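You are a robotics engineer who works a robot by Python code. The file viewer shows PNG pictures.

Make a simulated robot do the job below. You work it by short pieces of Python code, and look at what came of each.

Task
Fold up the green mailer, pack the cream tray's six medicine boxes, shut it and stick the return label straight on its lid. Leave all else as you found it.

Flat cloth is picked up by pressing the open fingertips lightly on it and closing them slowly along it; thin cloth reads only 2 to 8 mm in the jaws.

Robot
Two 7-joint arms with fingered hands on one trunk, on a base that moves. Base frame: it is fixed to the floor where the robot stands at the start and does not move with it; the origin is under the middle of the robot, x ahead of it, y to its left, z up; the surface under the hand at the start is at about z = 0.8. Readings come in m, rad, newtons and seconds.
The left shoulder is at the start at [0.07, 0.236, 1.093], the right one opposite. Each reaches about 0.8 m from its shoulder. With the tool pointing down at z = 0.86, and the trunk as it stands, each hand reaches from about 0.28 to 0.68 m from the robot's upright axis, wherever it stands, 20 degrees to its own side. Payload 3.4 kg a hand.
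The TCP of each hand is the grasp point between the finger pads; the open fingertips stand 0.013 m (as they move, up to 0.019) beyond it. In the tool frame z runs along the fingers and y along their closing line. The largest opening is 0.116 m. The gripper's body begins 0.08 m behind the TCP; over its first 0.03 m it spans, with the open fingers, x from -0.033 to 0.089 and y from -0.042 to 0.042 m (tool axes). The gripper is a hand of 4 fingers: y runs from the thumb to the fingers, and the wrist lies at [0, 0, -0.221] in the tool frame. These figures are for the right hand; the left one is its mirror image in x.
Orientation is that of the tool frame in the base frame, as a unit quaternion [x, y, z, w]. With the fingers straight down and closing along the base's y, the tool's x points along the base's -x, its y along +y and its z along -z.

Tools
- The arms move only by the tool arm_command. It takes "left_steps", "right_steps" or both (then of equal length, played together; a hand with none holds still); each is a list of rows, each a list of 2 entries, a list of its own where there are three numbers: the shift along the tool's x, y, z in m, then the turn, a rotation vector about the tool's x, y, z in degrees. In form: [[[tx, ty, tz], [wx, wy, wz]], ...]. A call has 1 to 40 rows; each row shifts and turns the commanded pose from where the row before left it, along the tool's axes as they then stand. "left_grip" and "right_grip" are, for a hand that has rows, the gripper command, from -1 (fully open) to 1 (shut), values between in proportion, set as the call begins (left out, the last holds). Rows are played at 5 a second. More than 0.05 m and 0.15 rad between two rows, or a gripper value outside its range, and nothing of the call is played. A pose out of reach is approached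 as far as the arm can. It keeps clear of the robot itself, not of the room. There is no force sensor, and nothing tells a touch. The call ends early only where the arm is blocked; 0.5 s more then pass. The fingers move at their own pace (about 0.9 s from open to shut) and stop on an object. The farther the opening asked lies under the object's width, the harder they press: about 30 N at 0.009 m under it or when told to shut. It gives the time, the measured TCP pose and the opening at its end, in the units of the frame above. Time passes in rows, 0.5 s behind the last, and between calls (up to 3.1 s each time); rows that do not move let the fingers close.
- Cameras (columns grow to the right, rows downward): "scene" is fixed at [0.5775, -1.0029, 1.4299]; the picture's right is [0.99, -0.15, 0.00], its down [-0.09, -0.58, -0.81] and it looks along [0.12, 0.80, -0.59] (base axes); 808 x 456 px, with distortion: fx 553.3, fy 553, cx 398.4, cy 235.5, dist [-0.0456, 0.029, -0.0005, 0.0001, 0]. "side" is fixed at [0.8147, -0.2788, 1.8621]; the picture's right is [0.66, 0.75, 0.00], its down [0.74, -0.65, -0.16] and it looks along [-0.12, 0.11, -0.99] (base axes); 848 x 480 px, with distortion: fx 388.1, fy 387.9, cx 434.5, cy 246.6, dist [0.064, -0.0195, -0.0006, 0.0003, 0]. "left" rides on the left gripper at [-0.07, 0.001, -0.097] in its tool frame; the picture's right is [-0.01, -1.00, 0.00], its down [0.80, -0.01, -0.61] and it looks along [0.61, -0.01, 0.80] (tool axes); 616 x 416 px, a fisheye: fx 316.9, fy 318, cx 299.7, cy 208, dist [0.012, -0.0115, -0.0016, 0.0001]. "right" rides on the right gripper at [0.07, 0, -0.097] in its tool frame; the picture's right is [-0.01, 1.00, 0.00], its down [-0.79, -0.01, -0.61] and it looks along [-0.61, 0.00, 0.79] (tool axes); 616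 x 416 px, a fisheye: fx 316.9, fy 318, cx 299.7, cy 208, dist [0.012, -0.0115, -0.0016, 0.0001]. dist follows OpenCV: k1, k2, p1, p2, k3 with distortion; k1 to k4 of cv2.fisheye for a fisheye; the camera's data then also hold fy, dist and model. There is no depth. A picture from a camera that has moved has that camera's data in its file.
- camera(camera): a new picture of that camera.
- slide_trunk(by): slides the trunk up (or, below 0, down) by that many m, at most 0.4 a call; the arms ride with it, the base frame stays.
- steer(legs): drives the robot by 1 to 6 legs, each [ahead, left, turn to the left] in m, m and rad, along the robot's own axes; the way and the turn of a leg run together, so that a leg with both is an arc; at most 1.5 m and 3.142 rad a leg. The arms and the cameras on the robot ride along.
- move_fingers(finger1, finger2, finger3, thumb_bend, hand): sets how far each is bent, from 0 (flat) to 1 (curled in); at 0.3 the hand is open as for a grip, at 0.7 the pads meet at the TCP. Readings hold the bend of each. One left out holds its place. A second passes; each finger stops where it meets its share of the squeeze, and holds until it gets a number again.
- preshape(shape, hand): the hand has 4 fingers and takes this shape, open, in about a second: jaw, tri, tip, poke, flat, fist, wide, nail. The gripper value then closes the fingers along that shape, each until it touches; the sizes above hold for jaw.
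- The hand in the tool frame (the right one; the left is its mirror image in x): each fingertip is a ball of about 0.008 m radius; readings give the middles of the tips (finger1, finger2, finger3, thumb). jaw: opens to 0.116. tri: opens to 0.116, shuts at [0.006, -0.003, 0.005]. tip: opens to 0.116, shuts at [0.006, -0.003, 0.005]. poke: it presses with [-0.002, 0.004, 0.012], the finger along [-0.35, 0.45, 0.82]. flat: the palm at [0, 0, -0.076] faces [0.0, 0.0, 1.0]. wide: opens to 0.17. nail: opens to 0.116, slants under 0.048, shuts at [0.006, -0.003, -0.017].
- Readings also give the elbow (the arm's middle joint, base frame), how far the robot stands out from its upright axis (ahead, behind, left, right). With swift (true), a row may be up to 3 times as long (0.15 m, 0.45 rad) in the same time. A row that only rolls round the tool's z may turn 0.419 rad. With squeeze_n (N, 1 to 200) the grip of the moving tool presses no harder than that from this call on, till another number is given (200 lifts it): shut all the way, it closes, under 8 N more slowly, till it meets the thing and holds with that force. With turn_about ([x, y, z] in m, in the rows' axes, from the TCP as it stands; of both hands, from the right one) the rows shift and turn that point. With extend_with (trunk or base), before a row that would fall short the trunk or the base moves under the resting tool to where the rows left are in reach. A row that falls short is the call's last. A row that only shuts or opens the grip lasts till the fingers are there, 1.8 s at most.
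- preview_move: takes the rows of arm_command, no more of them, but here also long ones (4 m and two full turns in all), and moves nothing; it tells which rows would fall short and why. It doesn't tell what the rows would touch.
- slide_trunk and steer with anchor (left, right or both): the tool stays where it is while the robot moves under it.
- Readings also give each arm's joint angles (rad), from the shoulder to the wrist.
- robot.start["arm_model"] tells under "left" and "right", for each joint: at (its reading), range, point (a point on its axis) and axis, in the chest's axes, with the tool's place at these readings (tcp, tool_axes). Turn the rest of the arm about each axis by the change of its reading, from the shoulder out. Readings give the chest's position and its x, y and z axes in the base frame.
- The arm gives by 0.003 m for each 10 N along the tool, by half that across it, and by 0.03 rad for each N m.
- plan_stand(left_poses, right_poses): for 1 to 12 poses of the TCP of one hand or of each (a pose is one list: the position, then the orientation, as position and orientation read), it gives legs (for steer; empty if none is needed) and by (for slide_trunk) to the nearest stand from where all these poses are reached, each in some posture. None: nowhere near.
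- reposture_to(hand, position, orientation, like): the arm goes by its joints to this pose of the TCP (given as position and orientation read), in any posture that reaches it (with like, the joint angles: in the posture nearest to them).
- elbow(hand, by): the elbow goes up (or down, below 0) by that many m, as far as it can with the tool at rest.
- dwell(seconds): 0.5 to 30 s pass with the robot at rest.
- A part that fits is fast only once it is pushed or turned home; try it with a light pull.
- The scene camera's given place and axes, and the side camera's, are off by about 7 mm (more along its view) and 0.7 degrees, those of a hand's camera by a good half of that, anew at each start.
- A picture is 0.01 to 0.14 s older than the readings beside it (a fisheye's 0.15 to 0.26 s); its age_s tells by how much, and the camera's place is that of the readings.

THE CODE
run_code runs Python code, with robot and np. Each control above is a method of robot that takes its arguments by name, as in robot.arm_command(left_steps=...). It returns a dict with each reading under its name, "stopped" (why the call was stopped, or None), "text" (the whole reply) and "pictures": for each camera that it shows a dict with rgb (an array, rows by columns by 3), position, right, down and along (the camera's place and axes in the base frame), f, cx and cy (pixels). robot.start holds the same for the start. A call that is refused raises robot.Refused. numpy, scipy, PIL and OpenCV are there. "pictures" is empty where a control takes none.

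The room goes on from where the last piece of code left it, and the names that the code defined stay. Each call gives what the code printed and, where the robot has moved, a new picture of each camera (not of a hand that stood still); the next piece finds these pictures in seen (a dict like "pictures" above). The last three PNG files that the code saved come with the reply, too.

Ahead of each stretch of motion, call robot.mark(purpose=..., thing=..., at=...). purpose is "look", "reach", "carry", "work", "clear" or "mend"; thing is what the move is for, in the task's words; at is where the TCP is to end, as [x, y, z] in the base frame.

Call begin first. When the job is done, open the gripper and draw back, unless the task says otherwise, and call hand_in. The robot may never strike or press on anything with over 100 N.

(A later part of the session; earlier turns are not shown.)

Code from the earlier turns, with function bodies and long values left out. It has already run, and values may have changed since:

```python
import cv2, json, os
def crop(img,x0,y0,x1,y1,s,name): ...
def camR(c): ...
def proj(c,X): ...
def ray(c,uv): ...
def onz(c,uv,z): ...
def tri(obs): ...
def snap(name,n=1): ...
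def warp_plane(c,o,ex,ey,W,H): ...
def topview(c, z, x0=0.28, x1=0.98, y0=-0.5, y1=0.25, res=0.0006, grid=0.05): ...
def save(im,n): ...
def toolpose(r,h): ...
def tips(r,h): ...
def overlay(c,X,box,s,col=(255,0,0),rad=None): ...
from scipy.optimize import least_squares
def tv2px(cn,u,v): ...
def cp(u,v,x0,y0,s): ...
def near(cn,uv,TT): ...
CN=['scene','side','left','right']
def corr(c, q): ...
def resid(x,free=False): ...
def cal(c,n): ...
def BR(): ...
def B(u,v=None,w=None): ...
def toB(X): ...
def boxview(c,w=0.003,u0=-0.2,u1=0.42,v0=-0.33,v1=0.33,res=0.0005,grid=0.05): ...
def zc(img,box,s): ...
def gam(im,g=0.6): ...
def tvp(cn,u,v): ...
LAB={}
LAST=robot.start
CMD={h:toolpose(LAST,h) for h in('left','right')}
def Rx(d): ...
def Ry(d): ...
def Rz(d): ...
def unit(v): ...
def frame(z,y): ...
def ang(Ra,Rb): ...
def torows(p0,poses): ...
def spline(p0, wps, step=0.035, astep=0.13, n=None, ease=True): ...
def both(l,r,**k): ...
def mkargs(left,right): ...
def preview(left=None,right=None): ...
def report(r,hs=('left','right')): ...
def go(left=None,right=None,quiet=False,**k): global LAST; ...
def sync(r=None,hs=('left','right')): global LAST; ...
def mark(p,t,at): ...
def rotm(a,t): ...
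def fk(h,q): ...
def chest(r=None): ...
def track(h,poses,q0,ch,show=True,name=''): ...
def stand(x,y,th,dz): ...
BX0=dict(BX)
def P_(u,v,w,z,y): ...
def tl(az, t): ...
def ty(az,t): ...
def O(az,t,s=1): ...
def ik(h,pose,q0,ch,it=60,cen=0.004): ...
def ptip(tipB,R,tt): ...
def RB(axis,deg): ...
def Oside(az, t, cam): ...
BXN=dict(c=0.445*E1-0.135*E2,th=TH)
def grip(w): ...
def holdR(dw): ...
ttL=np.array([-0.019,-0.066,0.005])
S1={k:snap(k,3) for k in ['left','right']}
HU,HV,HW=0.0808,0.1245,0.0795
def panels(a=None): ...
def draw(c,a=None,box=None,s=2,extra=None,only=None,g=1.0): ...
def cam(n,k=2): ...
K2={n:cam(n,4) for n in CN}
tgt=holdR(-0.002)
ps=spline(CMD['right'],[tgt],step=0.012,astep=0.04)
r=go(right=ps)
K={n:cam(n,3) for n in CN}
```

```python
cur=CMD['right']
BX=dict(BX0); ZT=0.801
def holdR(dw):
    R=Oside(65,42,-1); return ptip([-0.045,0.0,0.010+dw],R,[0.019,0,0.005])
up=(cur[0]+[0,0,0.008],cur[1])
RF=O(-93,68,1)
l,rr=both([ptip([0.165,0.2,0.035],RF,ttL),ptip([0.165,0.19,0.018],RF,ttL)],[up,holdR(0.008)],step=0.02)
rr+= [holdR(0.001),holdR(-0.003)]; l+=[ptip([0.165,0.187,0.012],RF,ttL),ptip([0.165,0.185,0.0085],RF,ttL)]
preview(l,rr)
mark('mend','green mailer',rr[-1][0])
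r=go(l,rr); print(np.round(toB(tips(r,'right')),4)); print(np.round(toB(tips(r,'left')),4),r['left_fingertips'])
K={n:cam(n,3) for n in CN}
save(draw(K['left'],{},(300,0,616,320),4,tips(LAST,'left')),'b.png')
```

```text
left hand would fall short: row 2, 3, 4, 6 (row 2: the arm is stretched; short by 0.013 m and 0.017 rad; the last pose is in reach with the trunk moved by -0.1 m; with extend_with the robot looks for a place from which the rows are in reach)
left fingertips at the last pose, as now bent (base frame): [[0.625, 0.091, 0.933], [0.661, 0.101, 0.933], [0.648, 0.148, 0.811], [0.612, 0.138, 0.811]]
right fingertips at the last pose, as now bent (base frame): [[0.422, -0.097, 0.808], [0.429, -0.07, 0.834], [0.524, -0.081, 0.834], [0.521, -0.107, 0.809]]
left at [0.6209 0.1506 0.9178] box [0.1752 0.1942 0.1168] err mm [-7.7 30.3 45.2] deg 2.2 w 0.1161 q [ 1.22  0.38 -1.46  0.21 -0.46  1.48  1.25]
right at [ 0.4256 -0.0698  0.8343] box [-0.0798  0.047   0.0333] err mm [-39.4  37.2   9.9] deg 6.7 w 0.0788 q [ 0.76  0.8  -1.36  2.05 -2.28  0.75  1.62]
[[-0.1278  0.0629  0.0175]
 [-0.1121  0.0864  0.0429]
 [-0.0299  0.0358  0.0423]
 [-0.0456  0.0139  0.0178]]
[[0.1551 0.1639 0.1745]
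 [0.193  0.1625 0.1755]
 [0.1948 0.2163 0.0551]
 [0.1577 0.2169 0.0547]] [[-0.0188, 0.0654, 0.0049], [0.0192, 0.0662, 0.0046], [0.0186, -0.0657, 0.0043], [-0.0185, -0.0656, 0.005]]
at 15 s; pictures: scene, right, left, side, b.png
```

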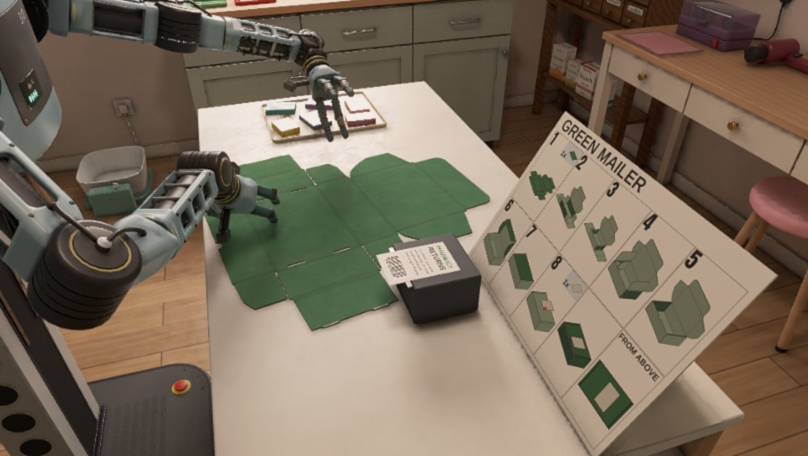

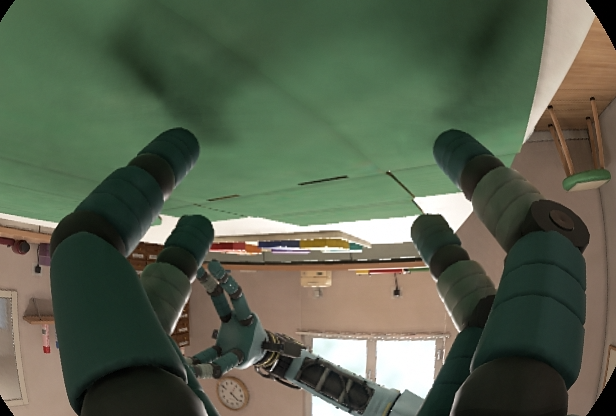

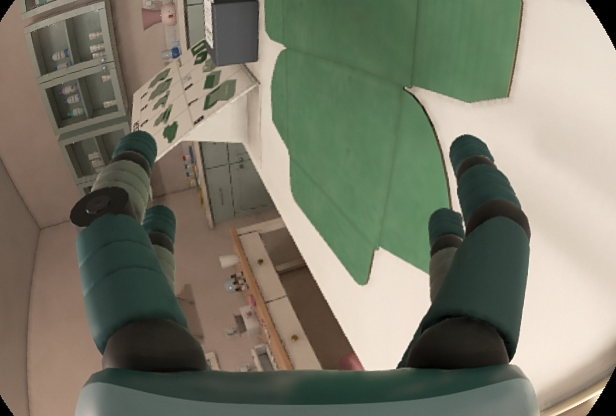

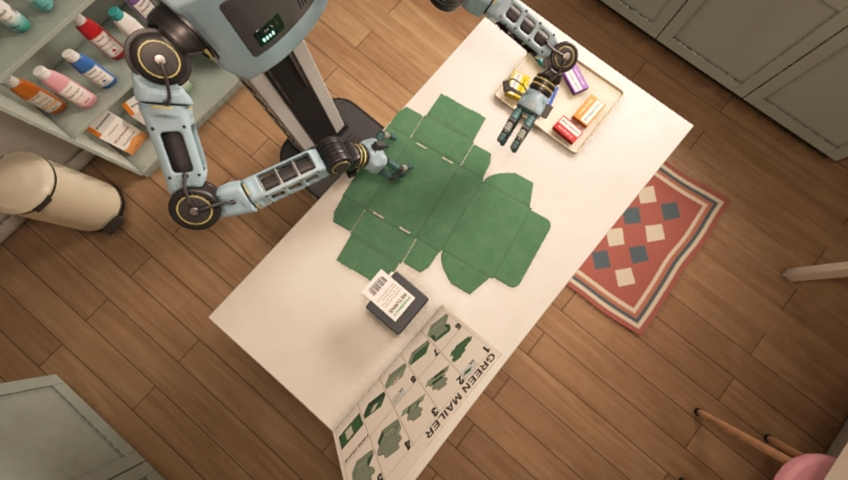

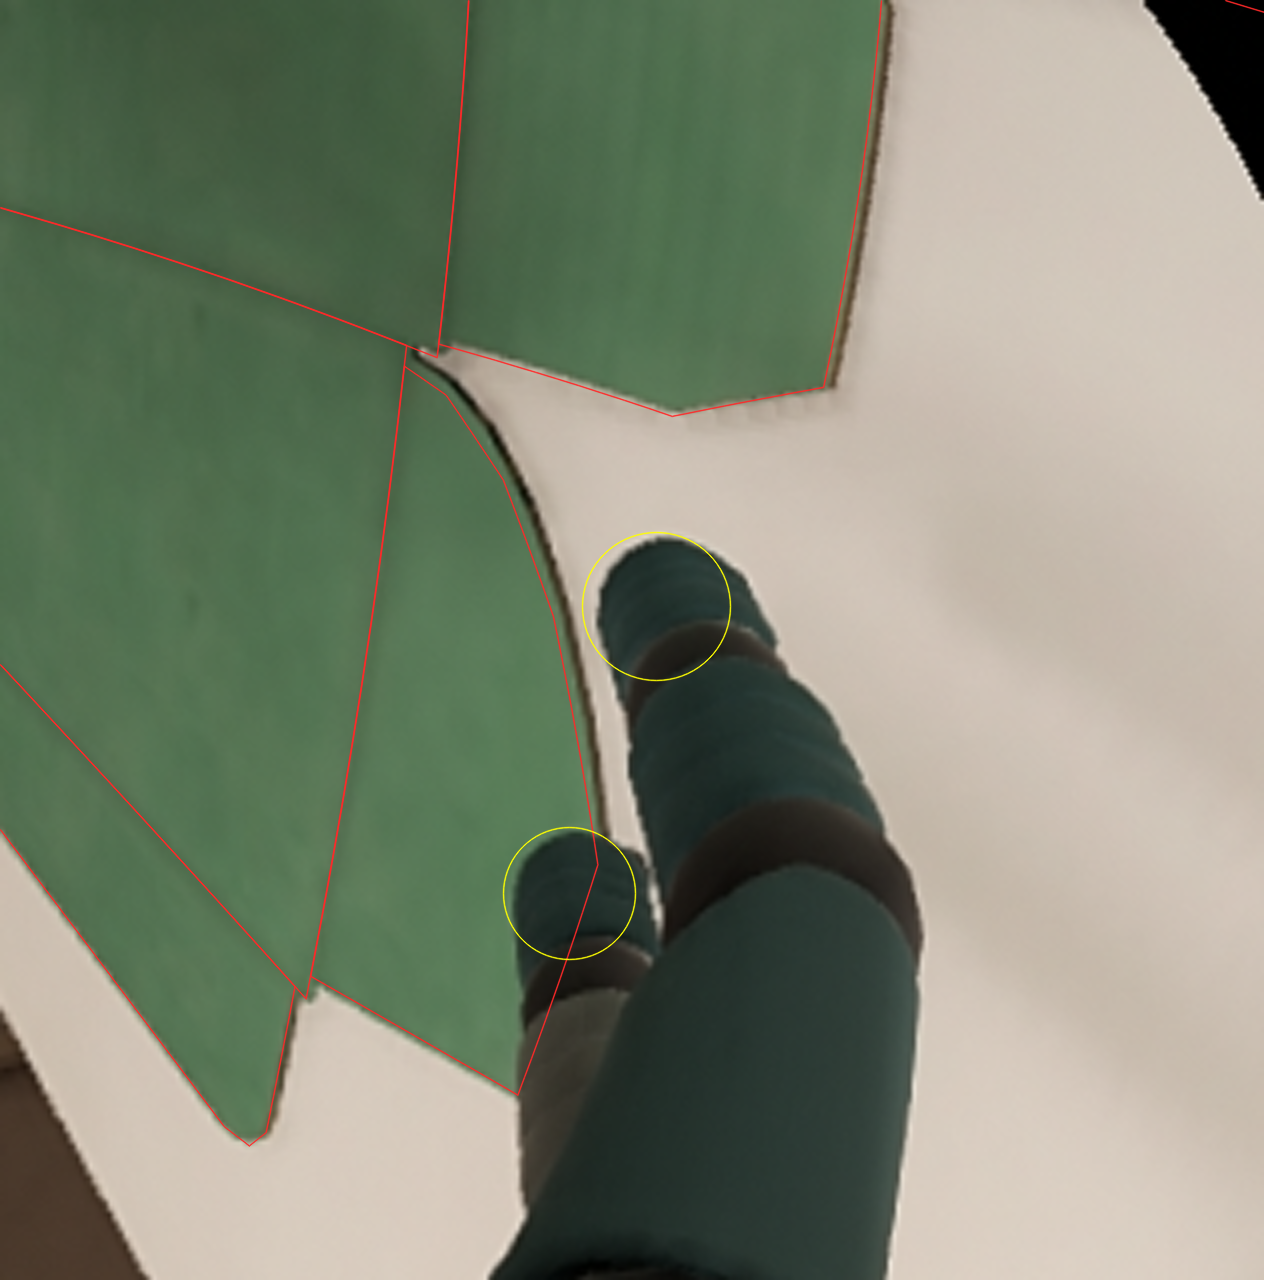

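```python
def go(left=None,right=None,quiet=False,check=True,**k):
    global LAST
    n=max(len(left or []),len(right or []))
    if left: left=list(left)+[left[-1]]*(n-len(left))
    if right: right=list(right)+[right[-1]]*(n-len(right))
    for i in range(0,n,40):
        l=left[i:i+40] if left else None; rr=right[i:i+40] if right else None
        a=mkargs(l,rr)
        if check:
            t=robot.preview_move(**a)['text']
            if 'every row is in reach' not in t: print(t); raise RuntimeError('not in reach; nothing played')
        r=robot.arm_command(**a,**k); LAST=r
        if l: CMD['left']=l[-1]
        if rr: CMD['right']=rr[-1]
        if r['stopped'] or 'short' in r['text']:
            report(r); print(r['text'][:500]); raise RuntimeError('stopped')
    if not quiet: report(r,[h for h,p in(('left',left),('right',right)) if p])
    return r
print(LAST['text'][:400])
mark('reach','green mailer',ptip([0.165,0.185,0.0085],RF,ttL)[0])
r=robot.steer(legs=[[0.07,0,0]]); sync(r); report(r); print(r['robot x, y, heading'])
print(np.round(toB(tips(r,'right')),4)); print(np.round(toB(tips(r,'left')),4))
l,rr=both([ptip([0.167,0.192,0.022],RF,ttL)],[holdR(0.007)],step=0.025)
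rr+= [holdR(0.001),holdR(-0.003)]; l+=[ptip([0.165,0.187,0.013],RF,ttL),ptip([0.165,0.185,0.0085],RF,ttL)]
r=go(l,rr); print(np.round(toB(tips(r,'right')),4)); print(np.round(toB(tips(r,'left')),4),r['left_fingertips'])
K={n:cam(n,3) for n in CN}
save(draw(K['left'],{},(300,0,616,320),4,tips(LAST,'left')),'b.png')
```

```text
t: 15.4
left_position: [0.6209, 0.1506, 0.9178]
left_orientation: [0.83, 0.119, 0.08, 0.539]
left_width: 0.1161
left_shape: jaw
left_bend: [0.3, 0.3, 0.3, 0.3]
left_fingertips: [[-0.0188, 0.0654, 0.0049], [0.0192, 0.0662, 0.0046], [0.0186, -0.0657, 0.0043], [-0.0185, -0.0656, 0.005]]
left_joint angles: [1.222, 0.375, -1.461, 0.206, -0.457, 1.48, 1.253]
left_elbow: [0.2987, 0.2257, 1.1064]
left han
left at [0.6902 0.1609 0.9177] box [0.2442 0.1821 0.1167] err mm [0. 0. 0.] deg 0.0 w 0.1161 q [ 1.22  0.37 -1.46  0.2  -0.46  1.48  1.25]
right at [ 0.4952 -0.0605  0.8346] box [-0.0109  0.0338  0.0336] err mm [0. 0. 0.] deg 0.0 w 0.0798 q [ 0.76  0.8  -1.36  2.05 -2.28  0.76  1.62]
[0.0998, -0.1175, 0.155]
[[-0.0588  0.0497  0.0178]
 [-0.043   0.0732  0.0432]
 [ 0.0391  0.0225  0.0426]
 [ 0.0253 -0.0003  0.0177]]
[[0.2241 0.1517 0.1744]
 [0.262  0.1504 0.1754]
 [0.2638 0.2042 0.055 ]
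 [0.2267 0.2048 0.0546]]
left at [0.6363 0.1234 0.8736] box [0.1812 0.1636 0.0726] err mm [-1.7 -0.4  1. ] deg 0.1 w 0.1161 q [ 1.04  0.71 -1.42  0.91 -0.45  1.13  1.28]
right at [ 0.4752 -0.0919  0.828 ] box [-0.0398  0.0103  0.027 ] err mm [0.7 0.6 3.6] deg 0.3 w 0.0798 q [ 0.76  0.93 -1.4   2.09 -2.09  0.67  1.37]
[[-0.087   0.0208  0.0107]
 [-0.0764  0.0455  0.037 ]
 [ 0.0111  0.005   0.036 ]
 [-0.0011 -0.0197  0.0118]]
[[0.1608 0.1354 0.1313]
 [0.1988 0.1334 0.1322]
 [0.2009 0.1833 0.0101]
 [0.1638 0.1846 0.0099]] [[-0.0188, 0.0654, 0.0049], [0.0192, 0.0662, 0.0046], [0.0186, -0.0657, 0.0043], [-0.0185, -0.0656, 0.005]]
at 20 s; pictures: scene, right, left, side, b.png
```

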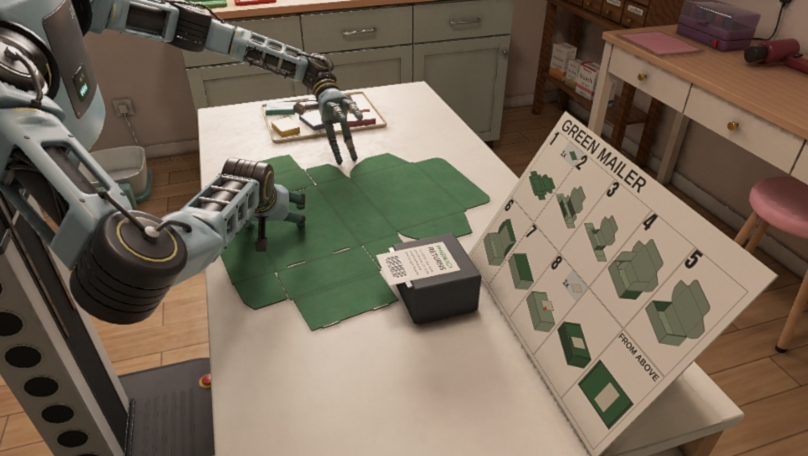

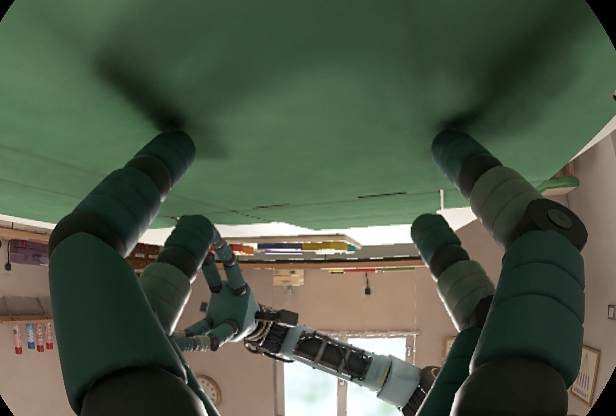

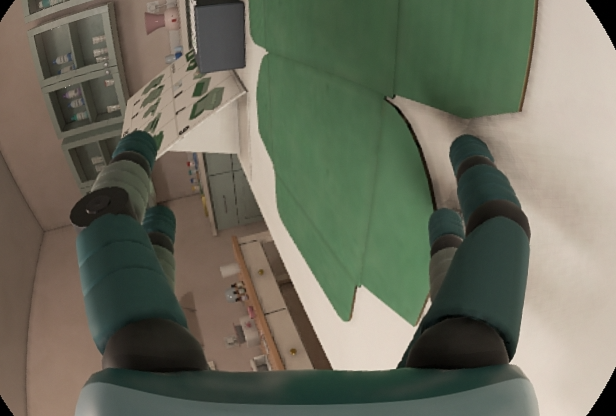

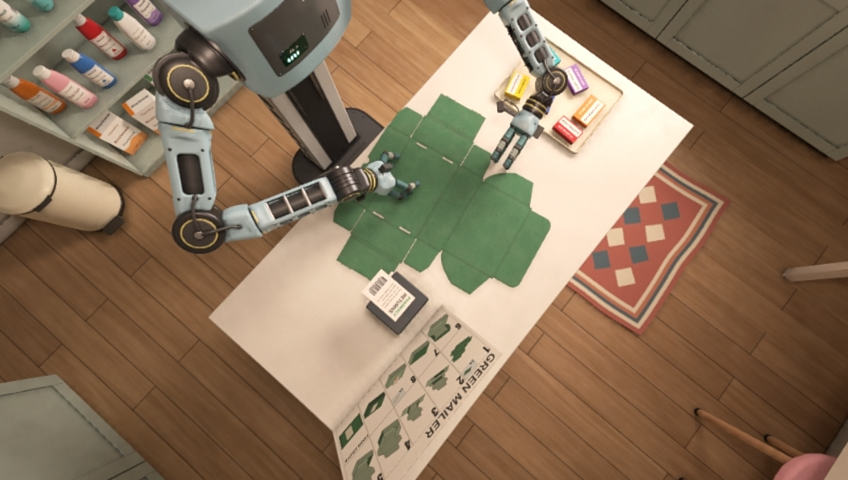

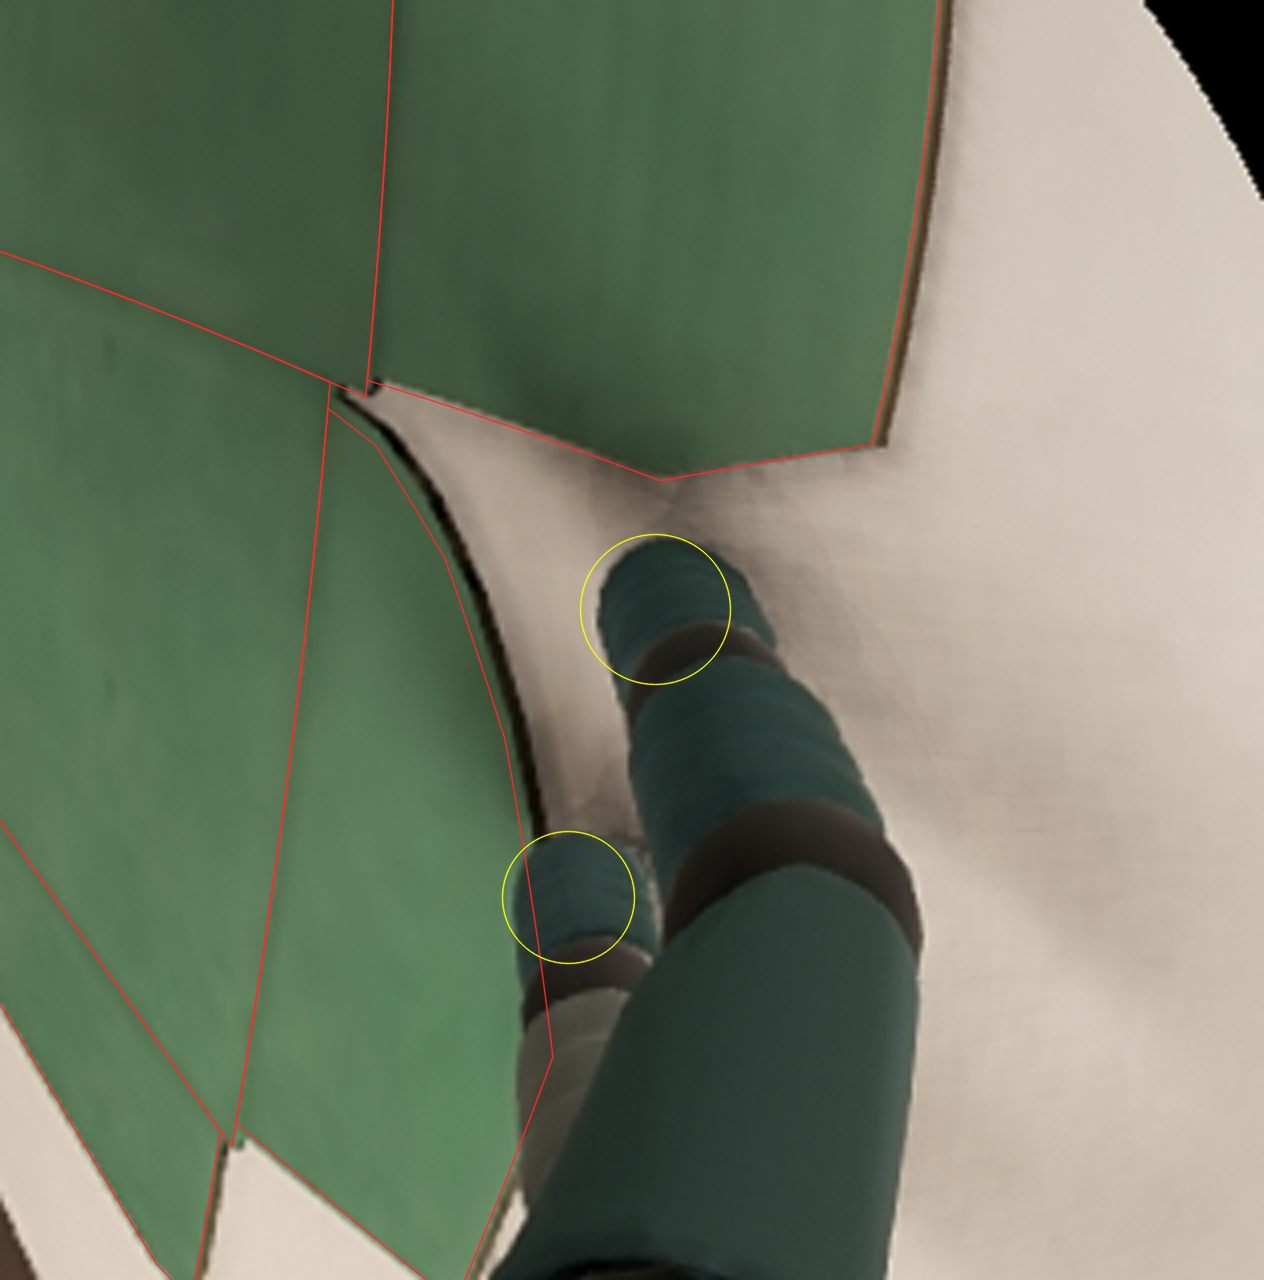

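```python
mark('work','green mailer back wall',ptip([0.166,0.15,0.0065],RF,ttL)[0])
ps=[ptip([0.166,v,0.0065],RF,ttL) for v in (0.184,0.178,0.171,0.164,0.157,0.151)]
r=go(ps); print(np.round(toB(tips(r,'left')),4),r['left_fingertips'])
K={n:cam(n,3) for n in CN}
save(draw(K['left'],{},(200,0,616,340),3.5,tips(LAST,'left')),'b.png')
save(draw(K['right'],None,(120,170,380,300),5),'c.png')
```

```text
left at [0.6477 0.0949 0.8724] box [0.183  0.1329 0.0714] err mm [-0.9  3.   1.8] deg 0.8 w 0.1162 q [ 1.05  0.66 -1.43  0.92 -0.48  1.07  1.32]
[[0.1625 0.1041 0.1298]
 [0.2005 0.1023 0.1308]
 [0.2036 0.1549 0.0081]
 [0.1663 0.1548 0.0087]] [[-0.0188, 0.0654, 0.0049], [0.0192, 0.0662, 0.0046], [0.0193, -0.0673, 0.0033], [-0.018, -0.0659, 0.0047]]
at 22 s; pictures: scene, left, side, b.png, c.png
```

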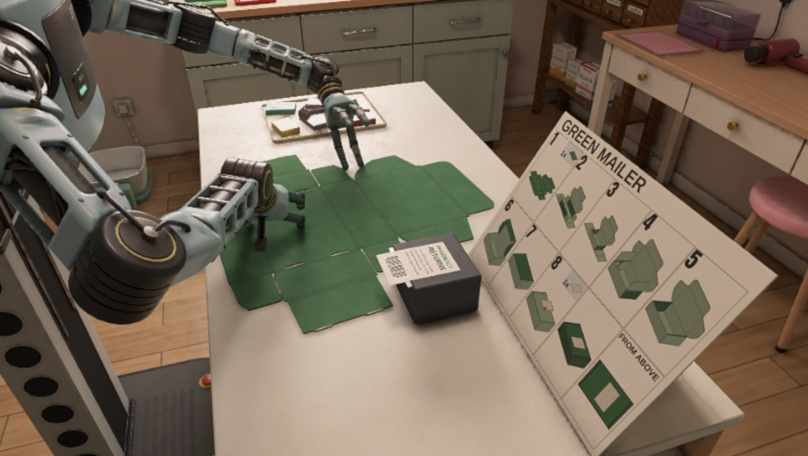

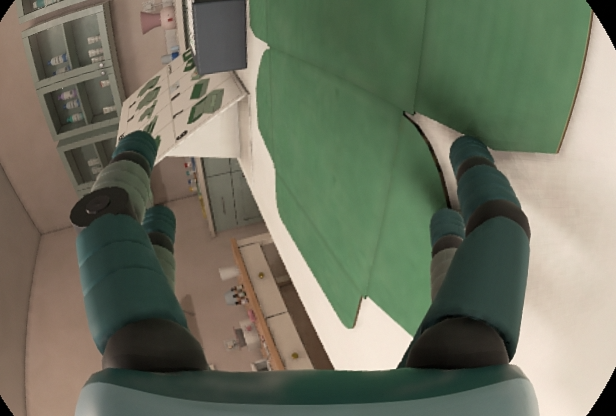

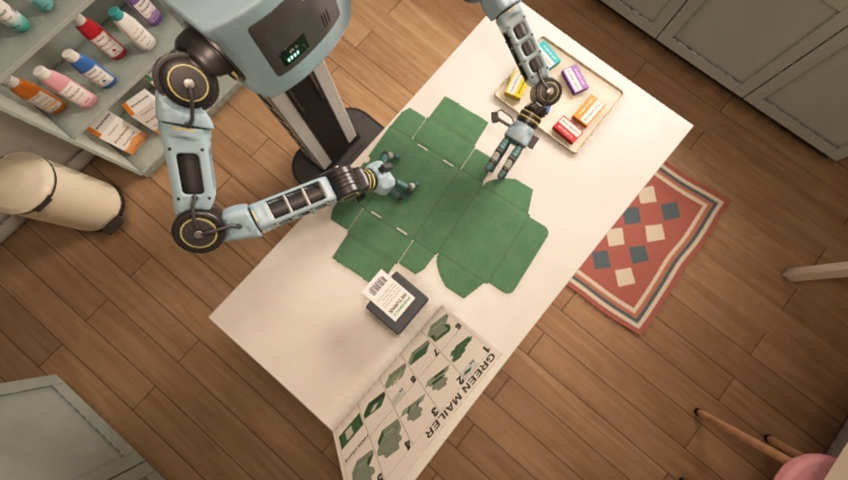

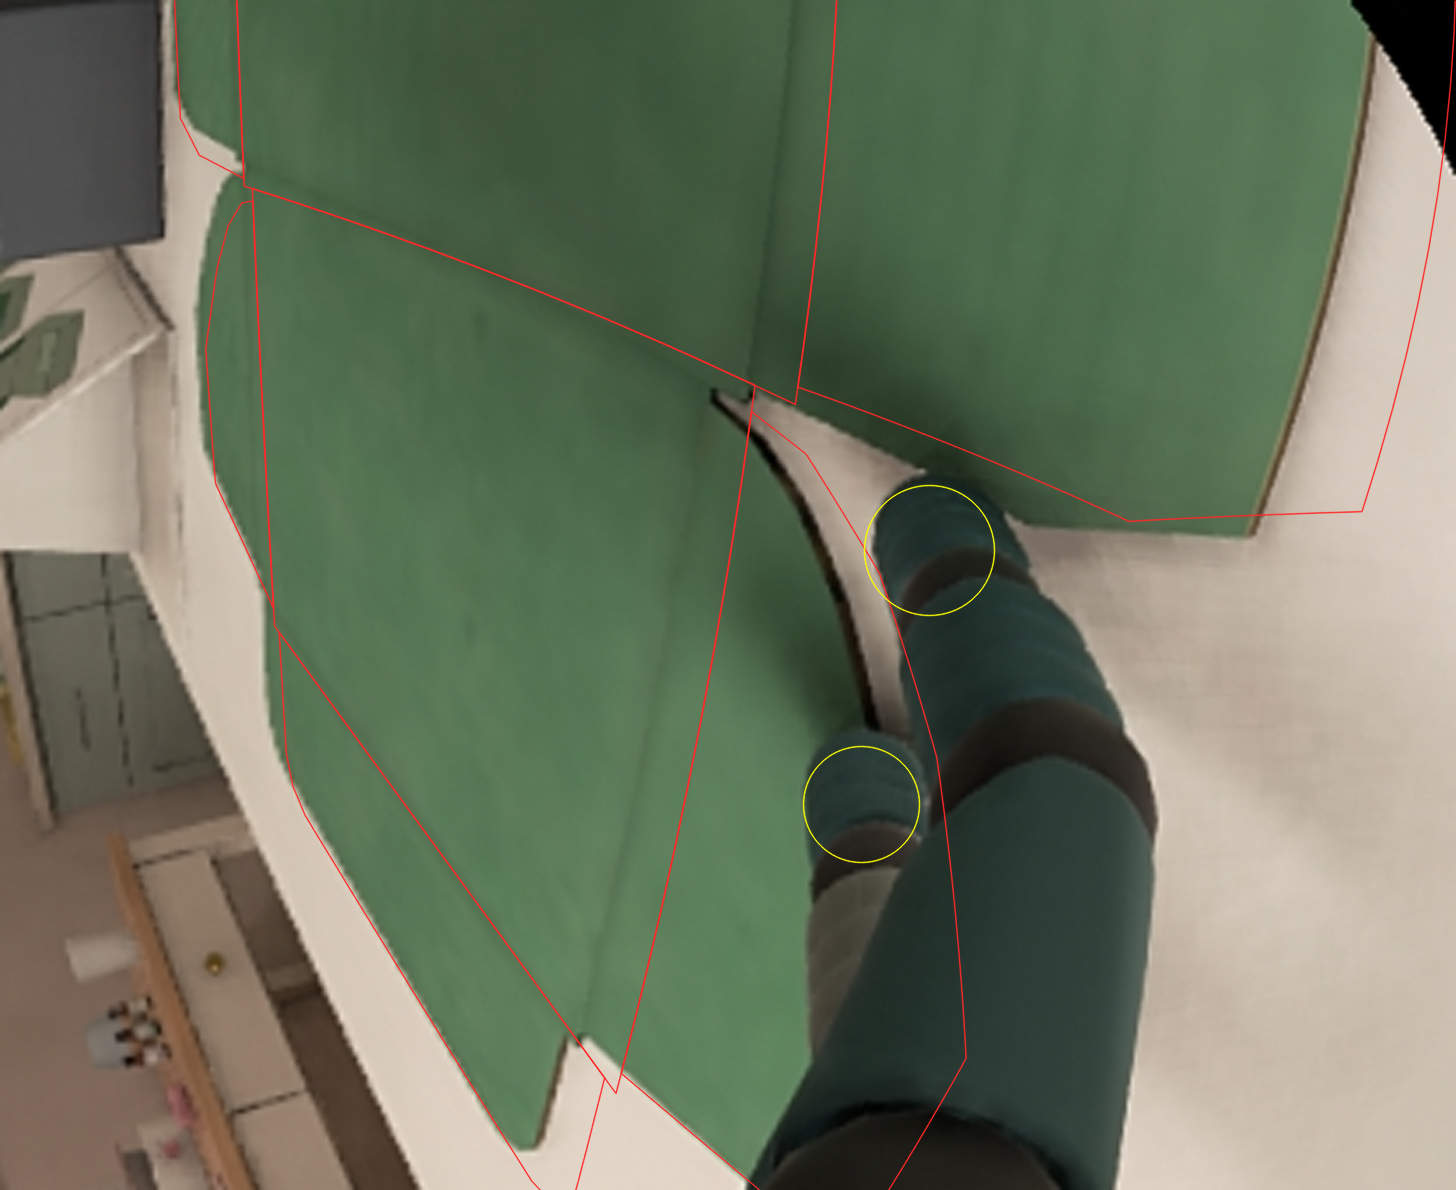

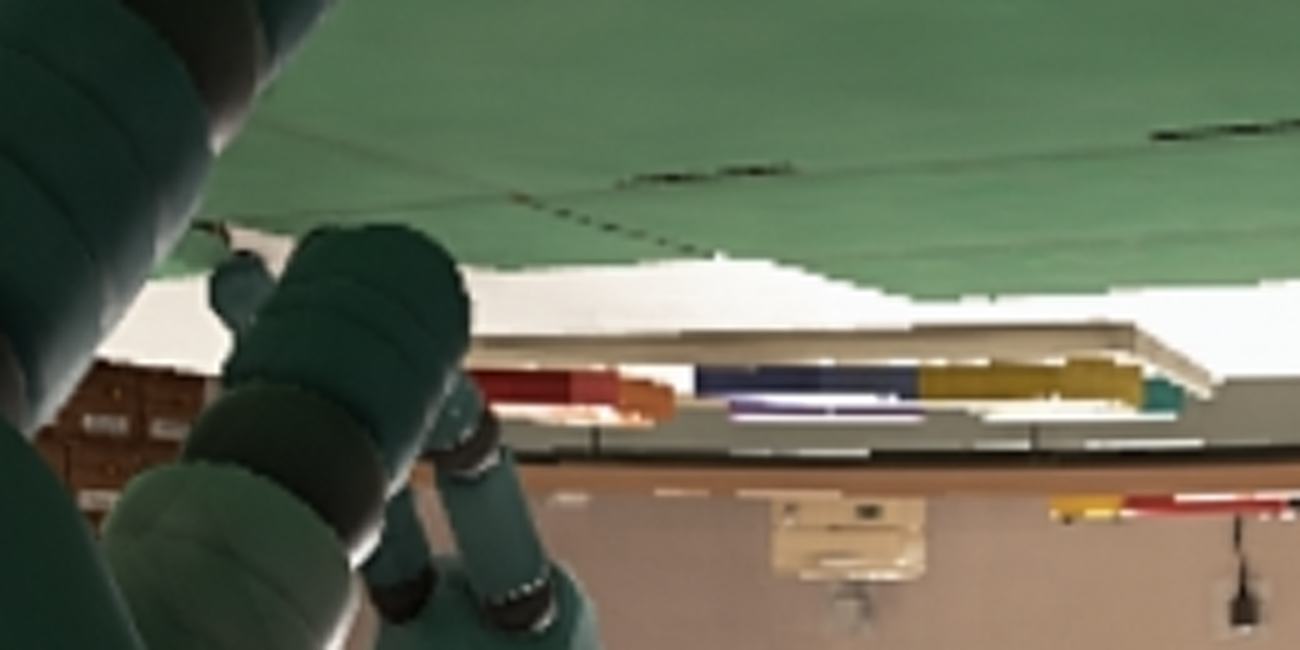

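```python
K={n:cam(n,8) for n in CN}
a=gam(zc(K['left']['rgb'],(415,190,475,260),14),0.6); b=gam(zc(K['right']['rgb'],(400,200,460,270),14),0.45)
save(np.hstack([a,b]),'a.png')
a=gam(zc(K['left']['rgb'],(440,120,510,190),12),0.6); b=gam(zc(K['left']['rgb'],(120,190,190,260),12),0.5)
save(np.hstack([a,b]),'b.png')
# edge-based fit of the flat blank's pose
def greenmask(im):
    im=im.astype(np.float32); return ((im[...,1]>im[...,0]*1.08)&(im[...,1]>im[...,2]*1.12)&(im[...,1]>35))
def render(c,a,ss=2):
    H,W=c['rgb'].shape[:2]; m=np.zeros((H*ss,W*ss),np.uint8)
    for n,P in panels(a).items():
        if n.startswith('slot'): continue
        X=B(np.concatenate([np.linspace(P[i],P[(i+1)%len(P)],6,endpoint=False) for i in range(len(P))]))
        uv=(proj(c,X)+.5)*ss-.5; cv2.fillPoly(m,[np.round(uv*16).astype(np.int32)],255,cv2.LINE_8,4)
    return m
def fitpts(obs,a=None,free=()):
    # obs: (camera, pixel, panel, vertex index)
    global BX
    a=dict(a or {}); b0=dict(BX)
    def f(x):
        global BX
        BX=dict(c=b0['c']+[x[0],x[1],0],th=b0['th']+x[2]); aa=dict(a); aa.update({k:x[3+i] for i,k in enumerate(free)}); P=panels(aa)
        return np.concatenate([proj(c,B(P[n][i]))-uv for c,uv,n,i in obs]+[x[:3]*[20,20,3]])
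    s=least_squares(f,np.r_[0,0,0,[a.get(k,0) for k in free]],x_scale=np.r_[.01,.01,.1,[10]*len(free)]); f(s.x)
    a.update({k:s.x[3+i] for i,k in enumerate(free)})
    print('pose',np.round(BX['c'],4),round(np.degrees(BX['th']),2),{k:round(float(v),1) for k,v in a.items()},'res',np.round(np.abs(s.fun[:-3]).max(),1)); return a
save(draw(K['side'],{},(310,70,570,310),4.5),'c.png')
```

```text
at 22 s; pictures: a.png, b.png, c.png
```

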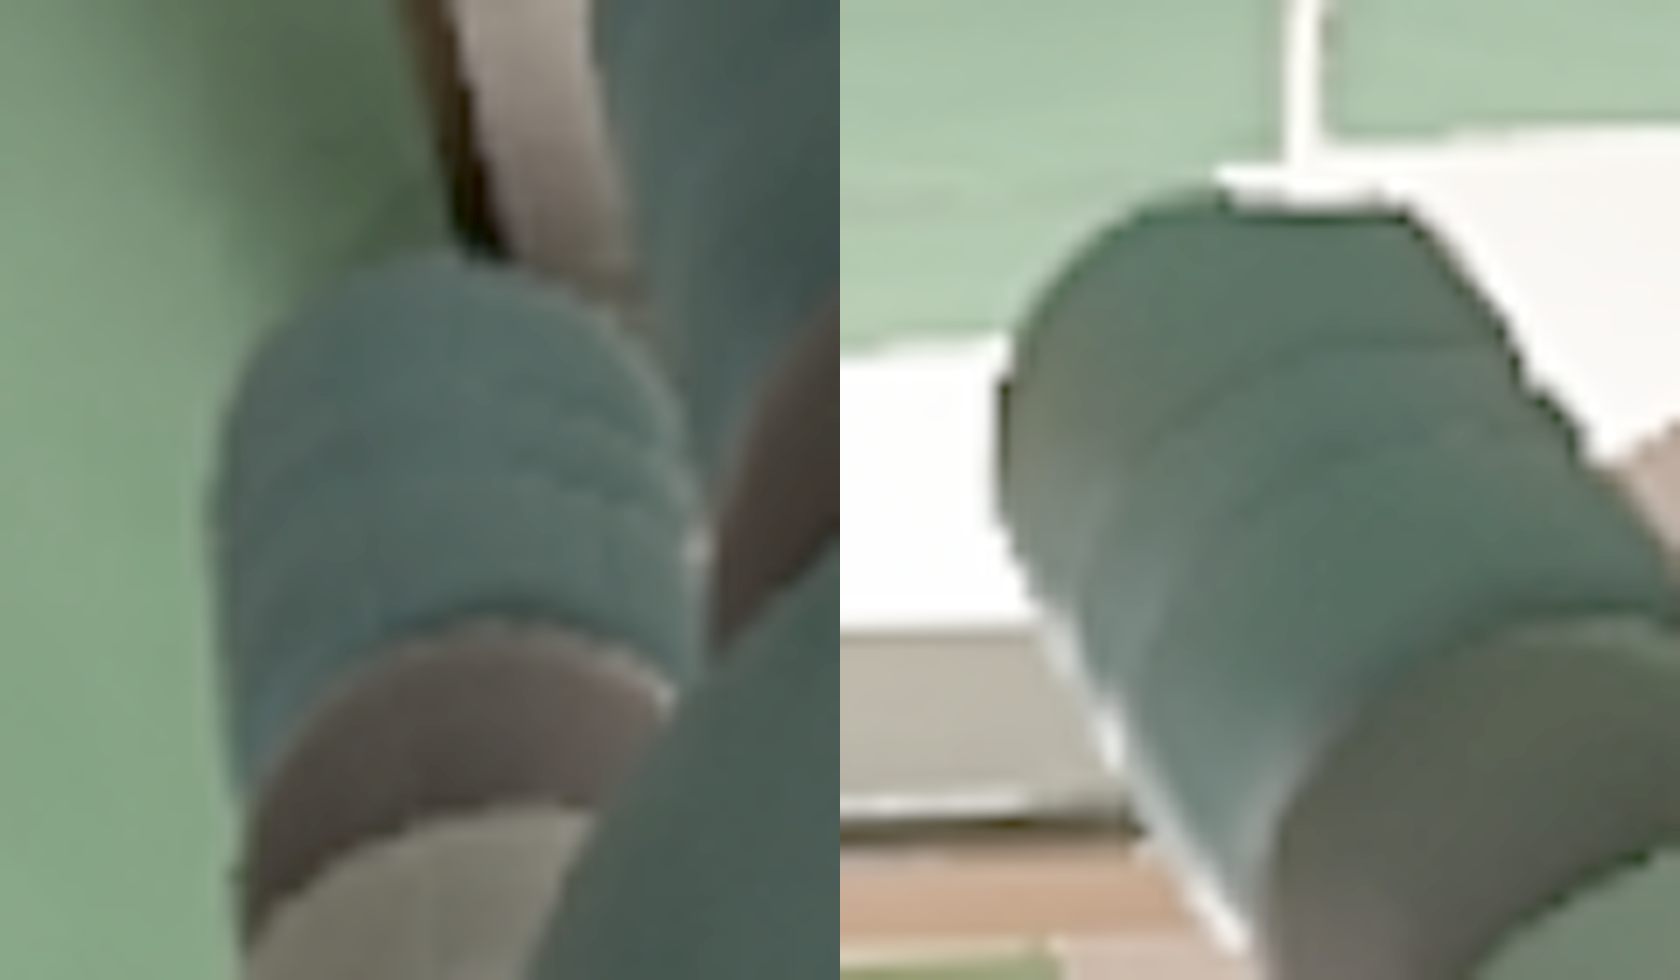

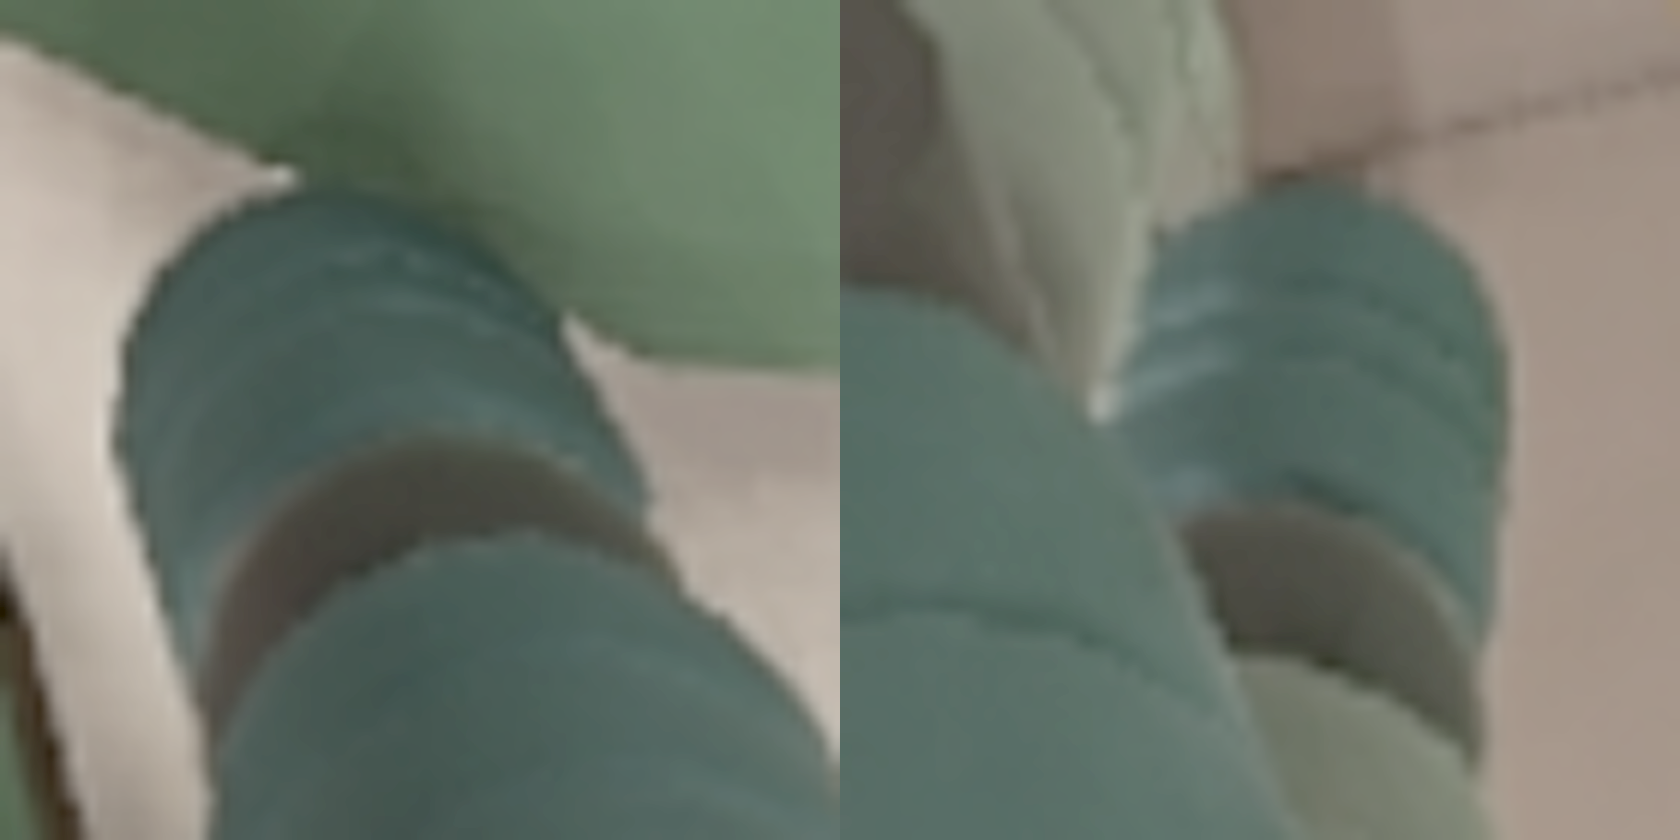

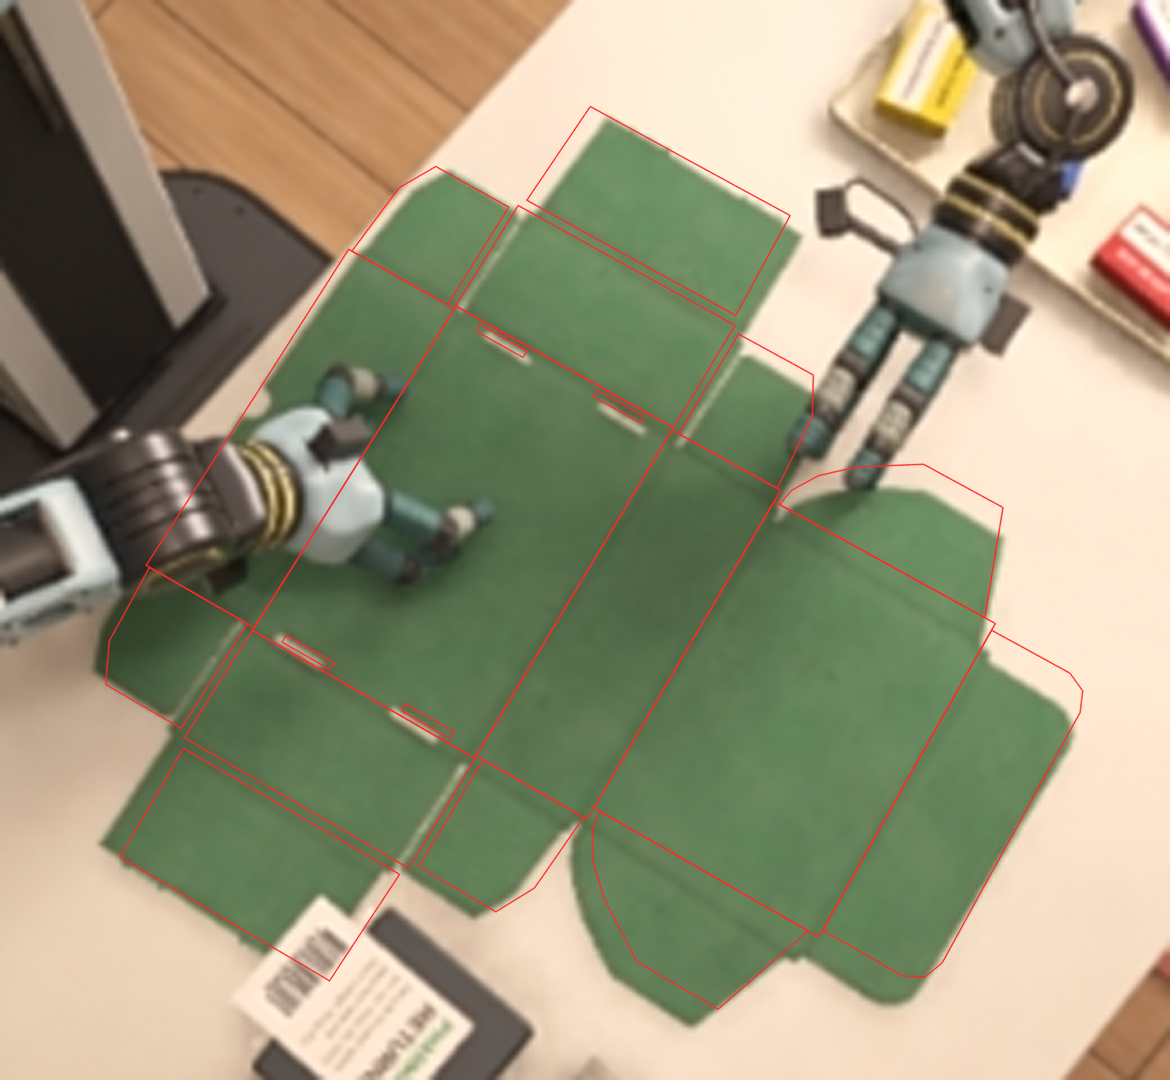

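```python
def cpx(u,v,box,s): return np.array([(u+.5)/s-.5+box[0],(v+.5)/s-.5+box[1]])
bx=(310,70);c=K['side']
obs=[(c,cpx(607,119,bx,4.5),'iL',1),(c,cpx(802,235,bx,4.5),'iL',2),(c,cpx(100,843,bx,4.5),'iR',1),(c,cpx(692,1026,bx,4.5),'wR',5),(c,cpx(1001,538,bx,4.5),'wL',5)]
c=K['left'];bx=(200,0)
obs+=[(c,cpx(1250,536,bx,3.5),'eBL',2),(c,cpx(751,392,bx,3.5),'eBL',4),(c,cpx(583,1036,bx,3.5),'wL',6)]
fitpts(obs)
print(np.round(toB(tips(LAST,'left')),4),np.round(toB(tips(LAST,'right')),4))
for n in('pr_FL','pr_BL','lab_FL'): print(n,np.round(toB(LAB[n]),3))
save(draw(K['left'],{},(200,0,616,340),3.5,tips(LAST,'left')),'b.png')
save(draw(K['right'],{},(0,0,616,300),2.5),'a.png')
```

```text
pose [ 0.517 -0.093  0.   ] 16.07 {} res 2.1
[[0.1584 0.1147 0.1298]
 [0.1964 0.1145 0.1308]
 [0.1973 0.1671 0.0081]
 [0.16   0.1655 0.0087]] [[-0.0884  0.0206  0.0106]
 [-0.0778  0.0462  0.0368]
 [ 0.0113  0.009   0.0363]
 [ 0.0008 -0.0163  0.0108]]
pr_FL [ 0.102 -0.226  0.074]
pr_BL [ 0.209 -0.239  0.073]
lab_FL [ 0.066 -0.24   0.075]
at 22 s; pictures: b.png, a.png
```

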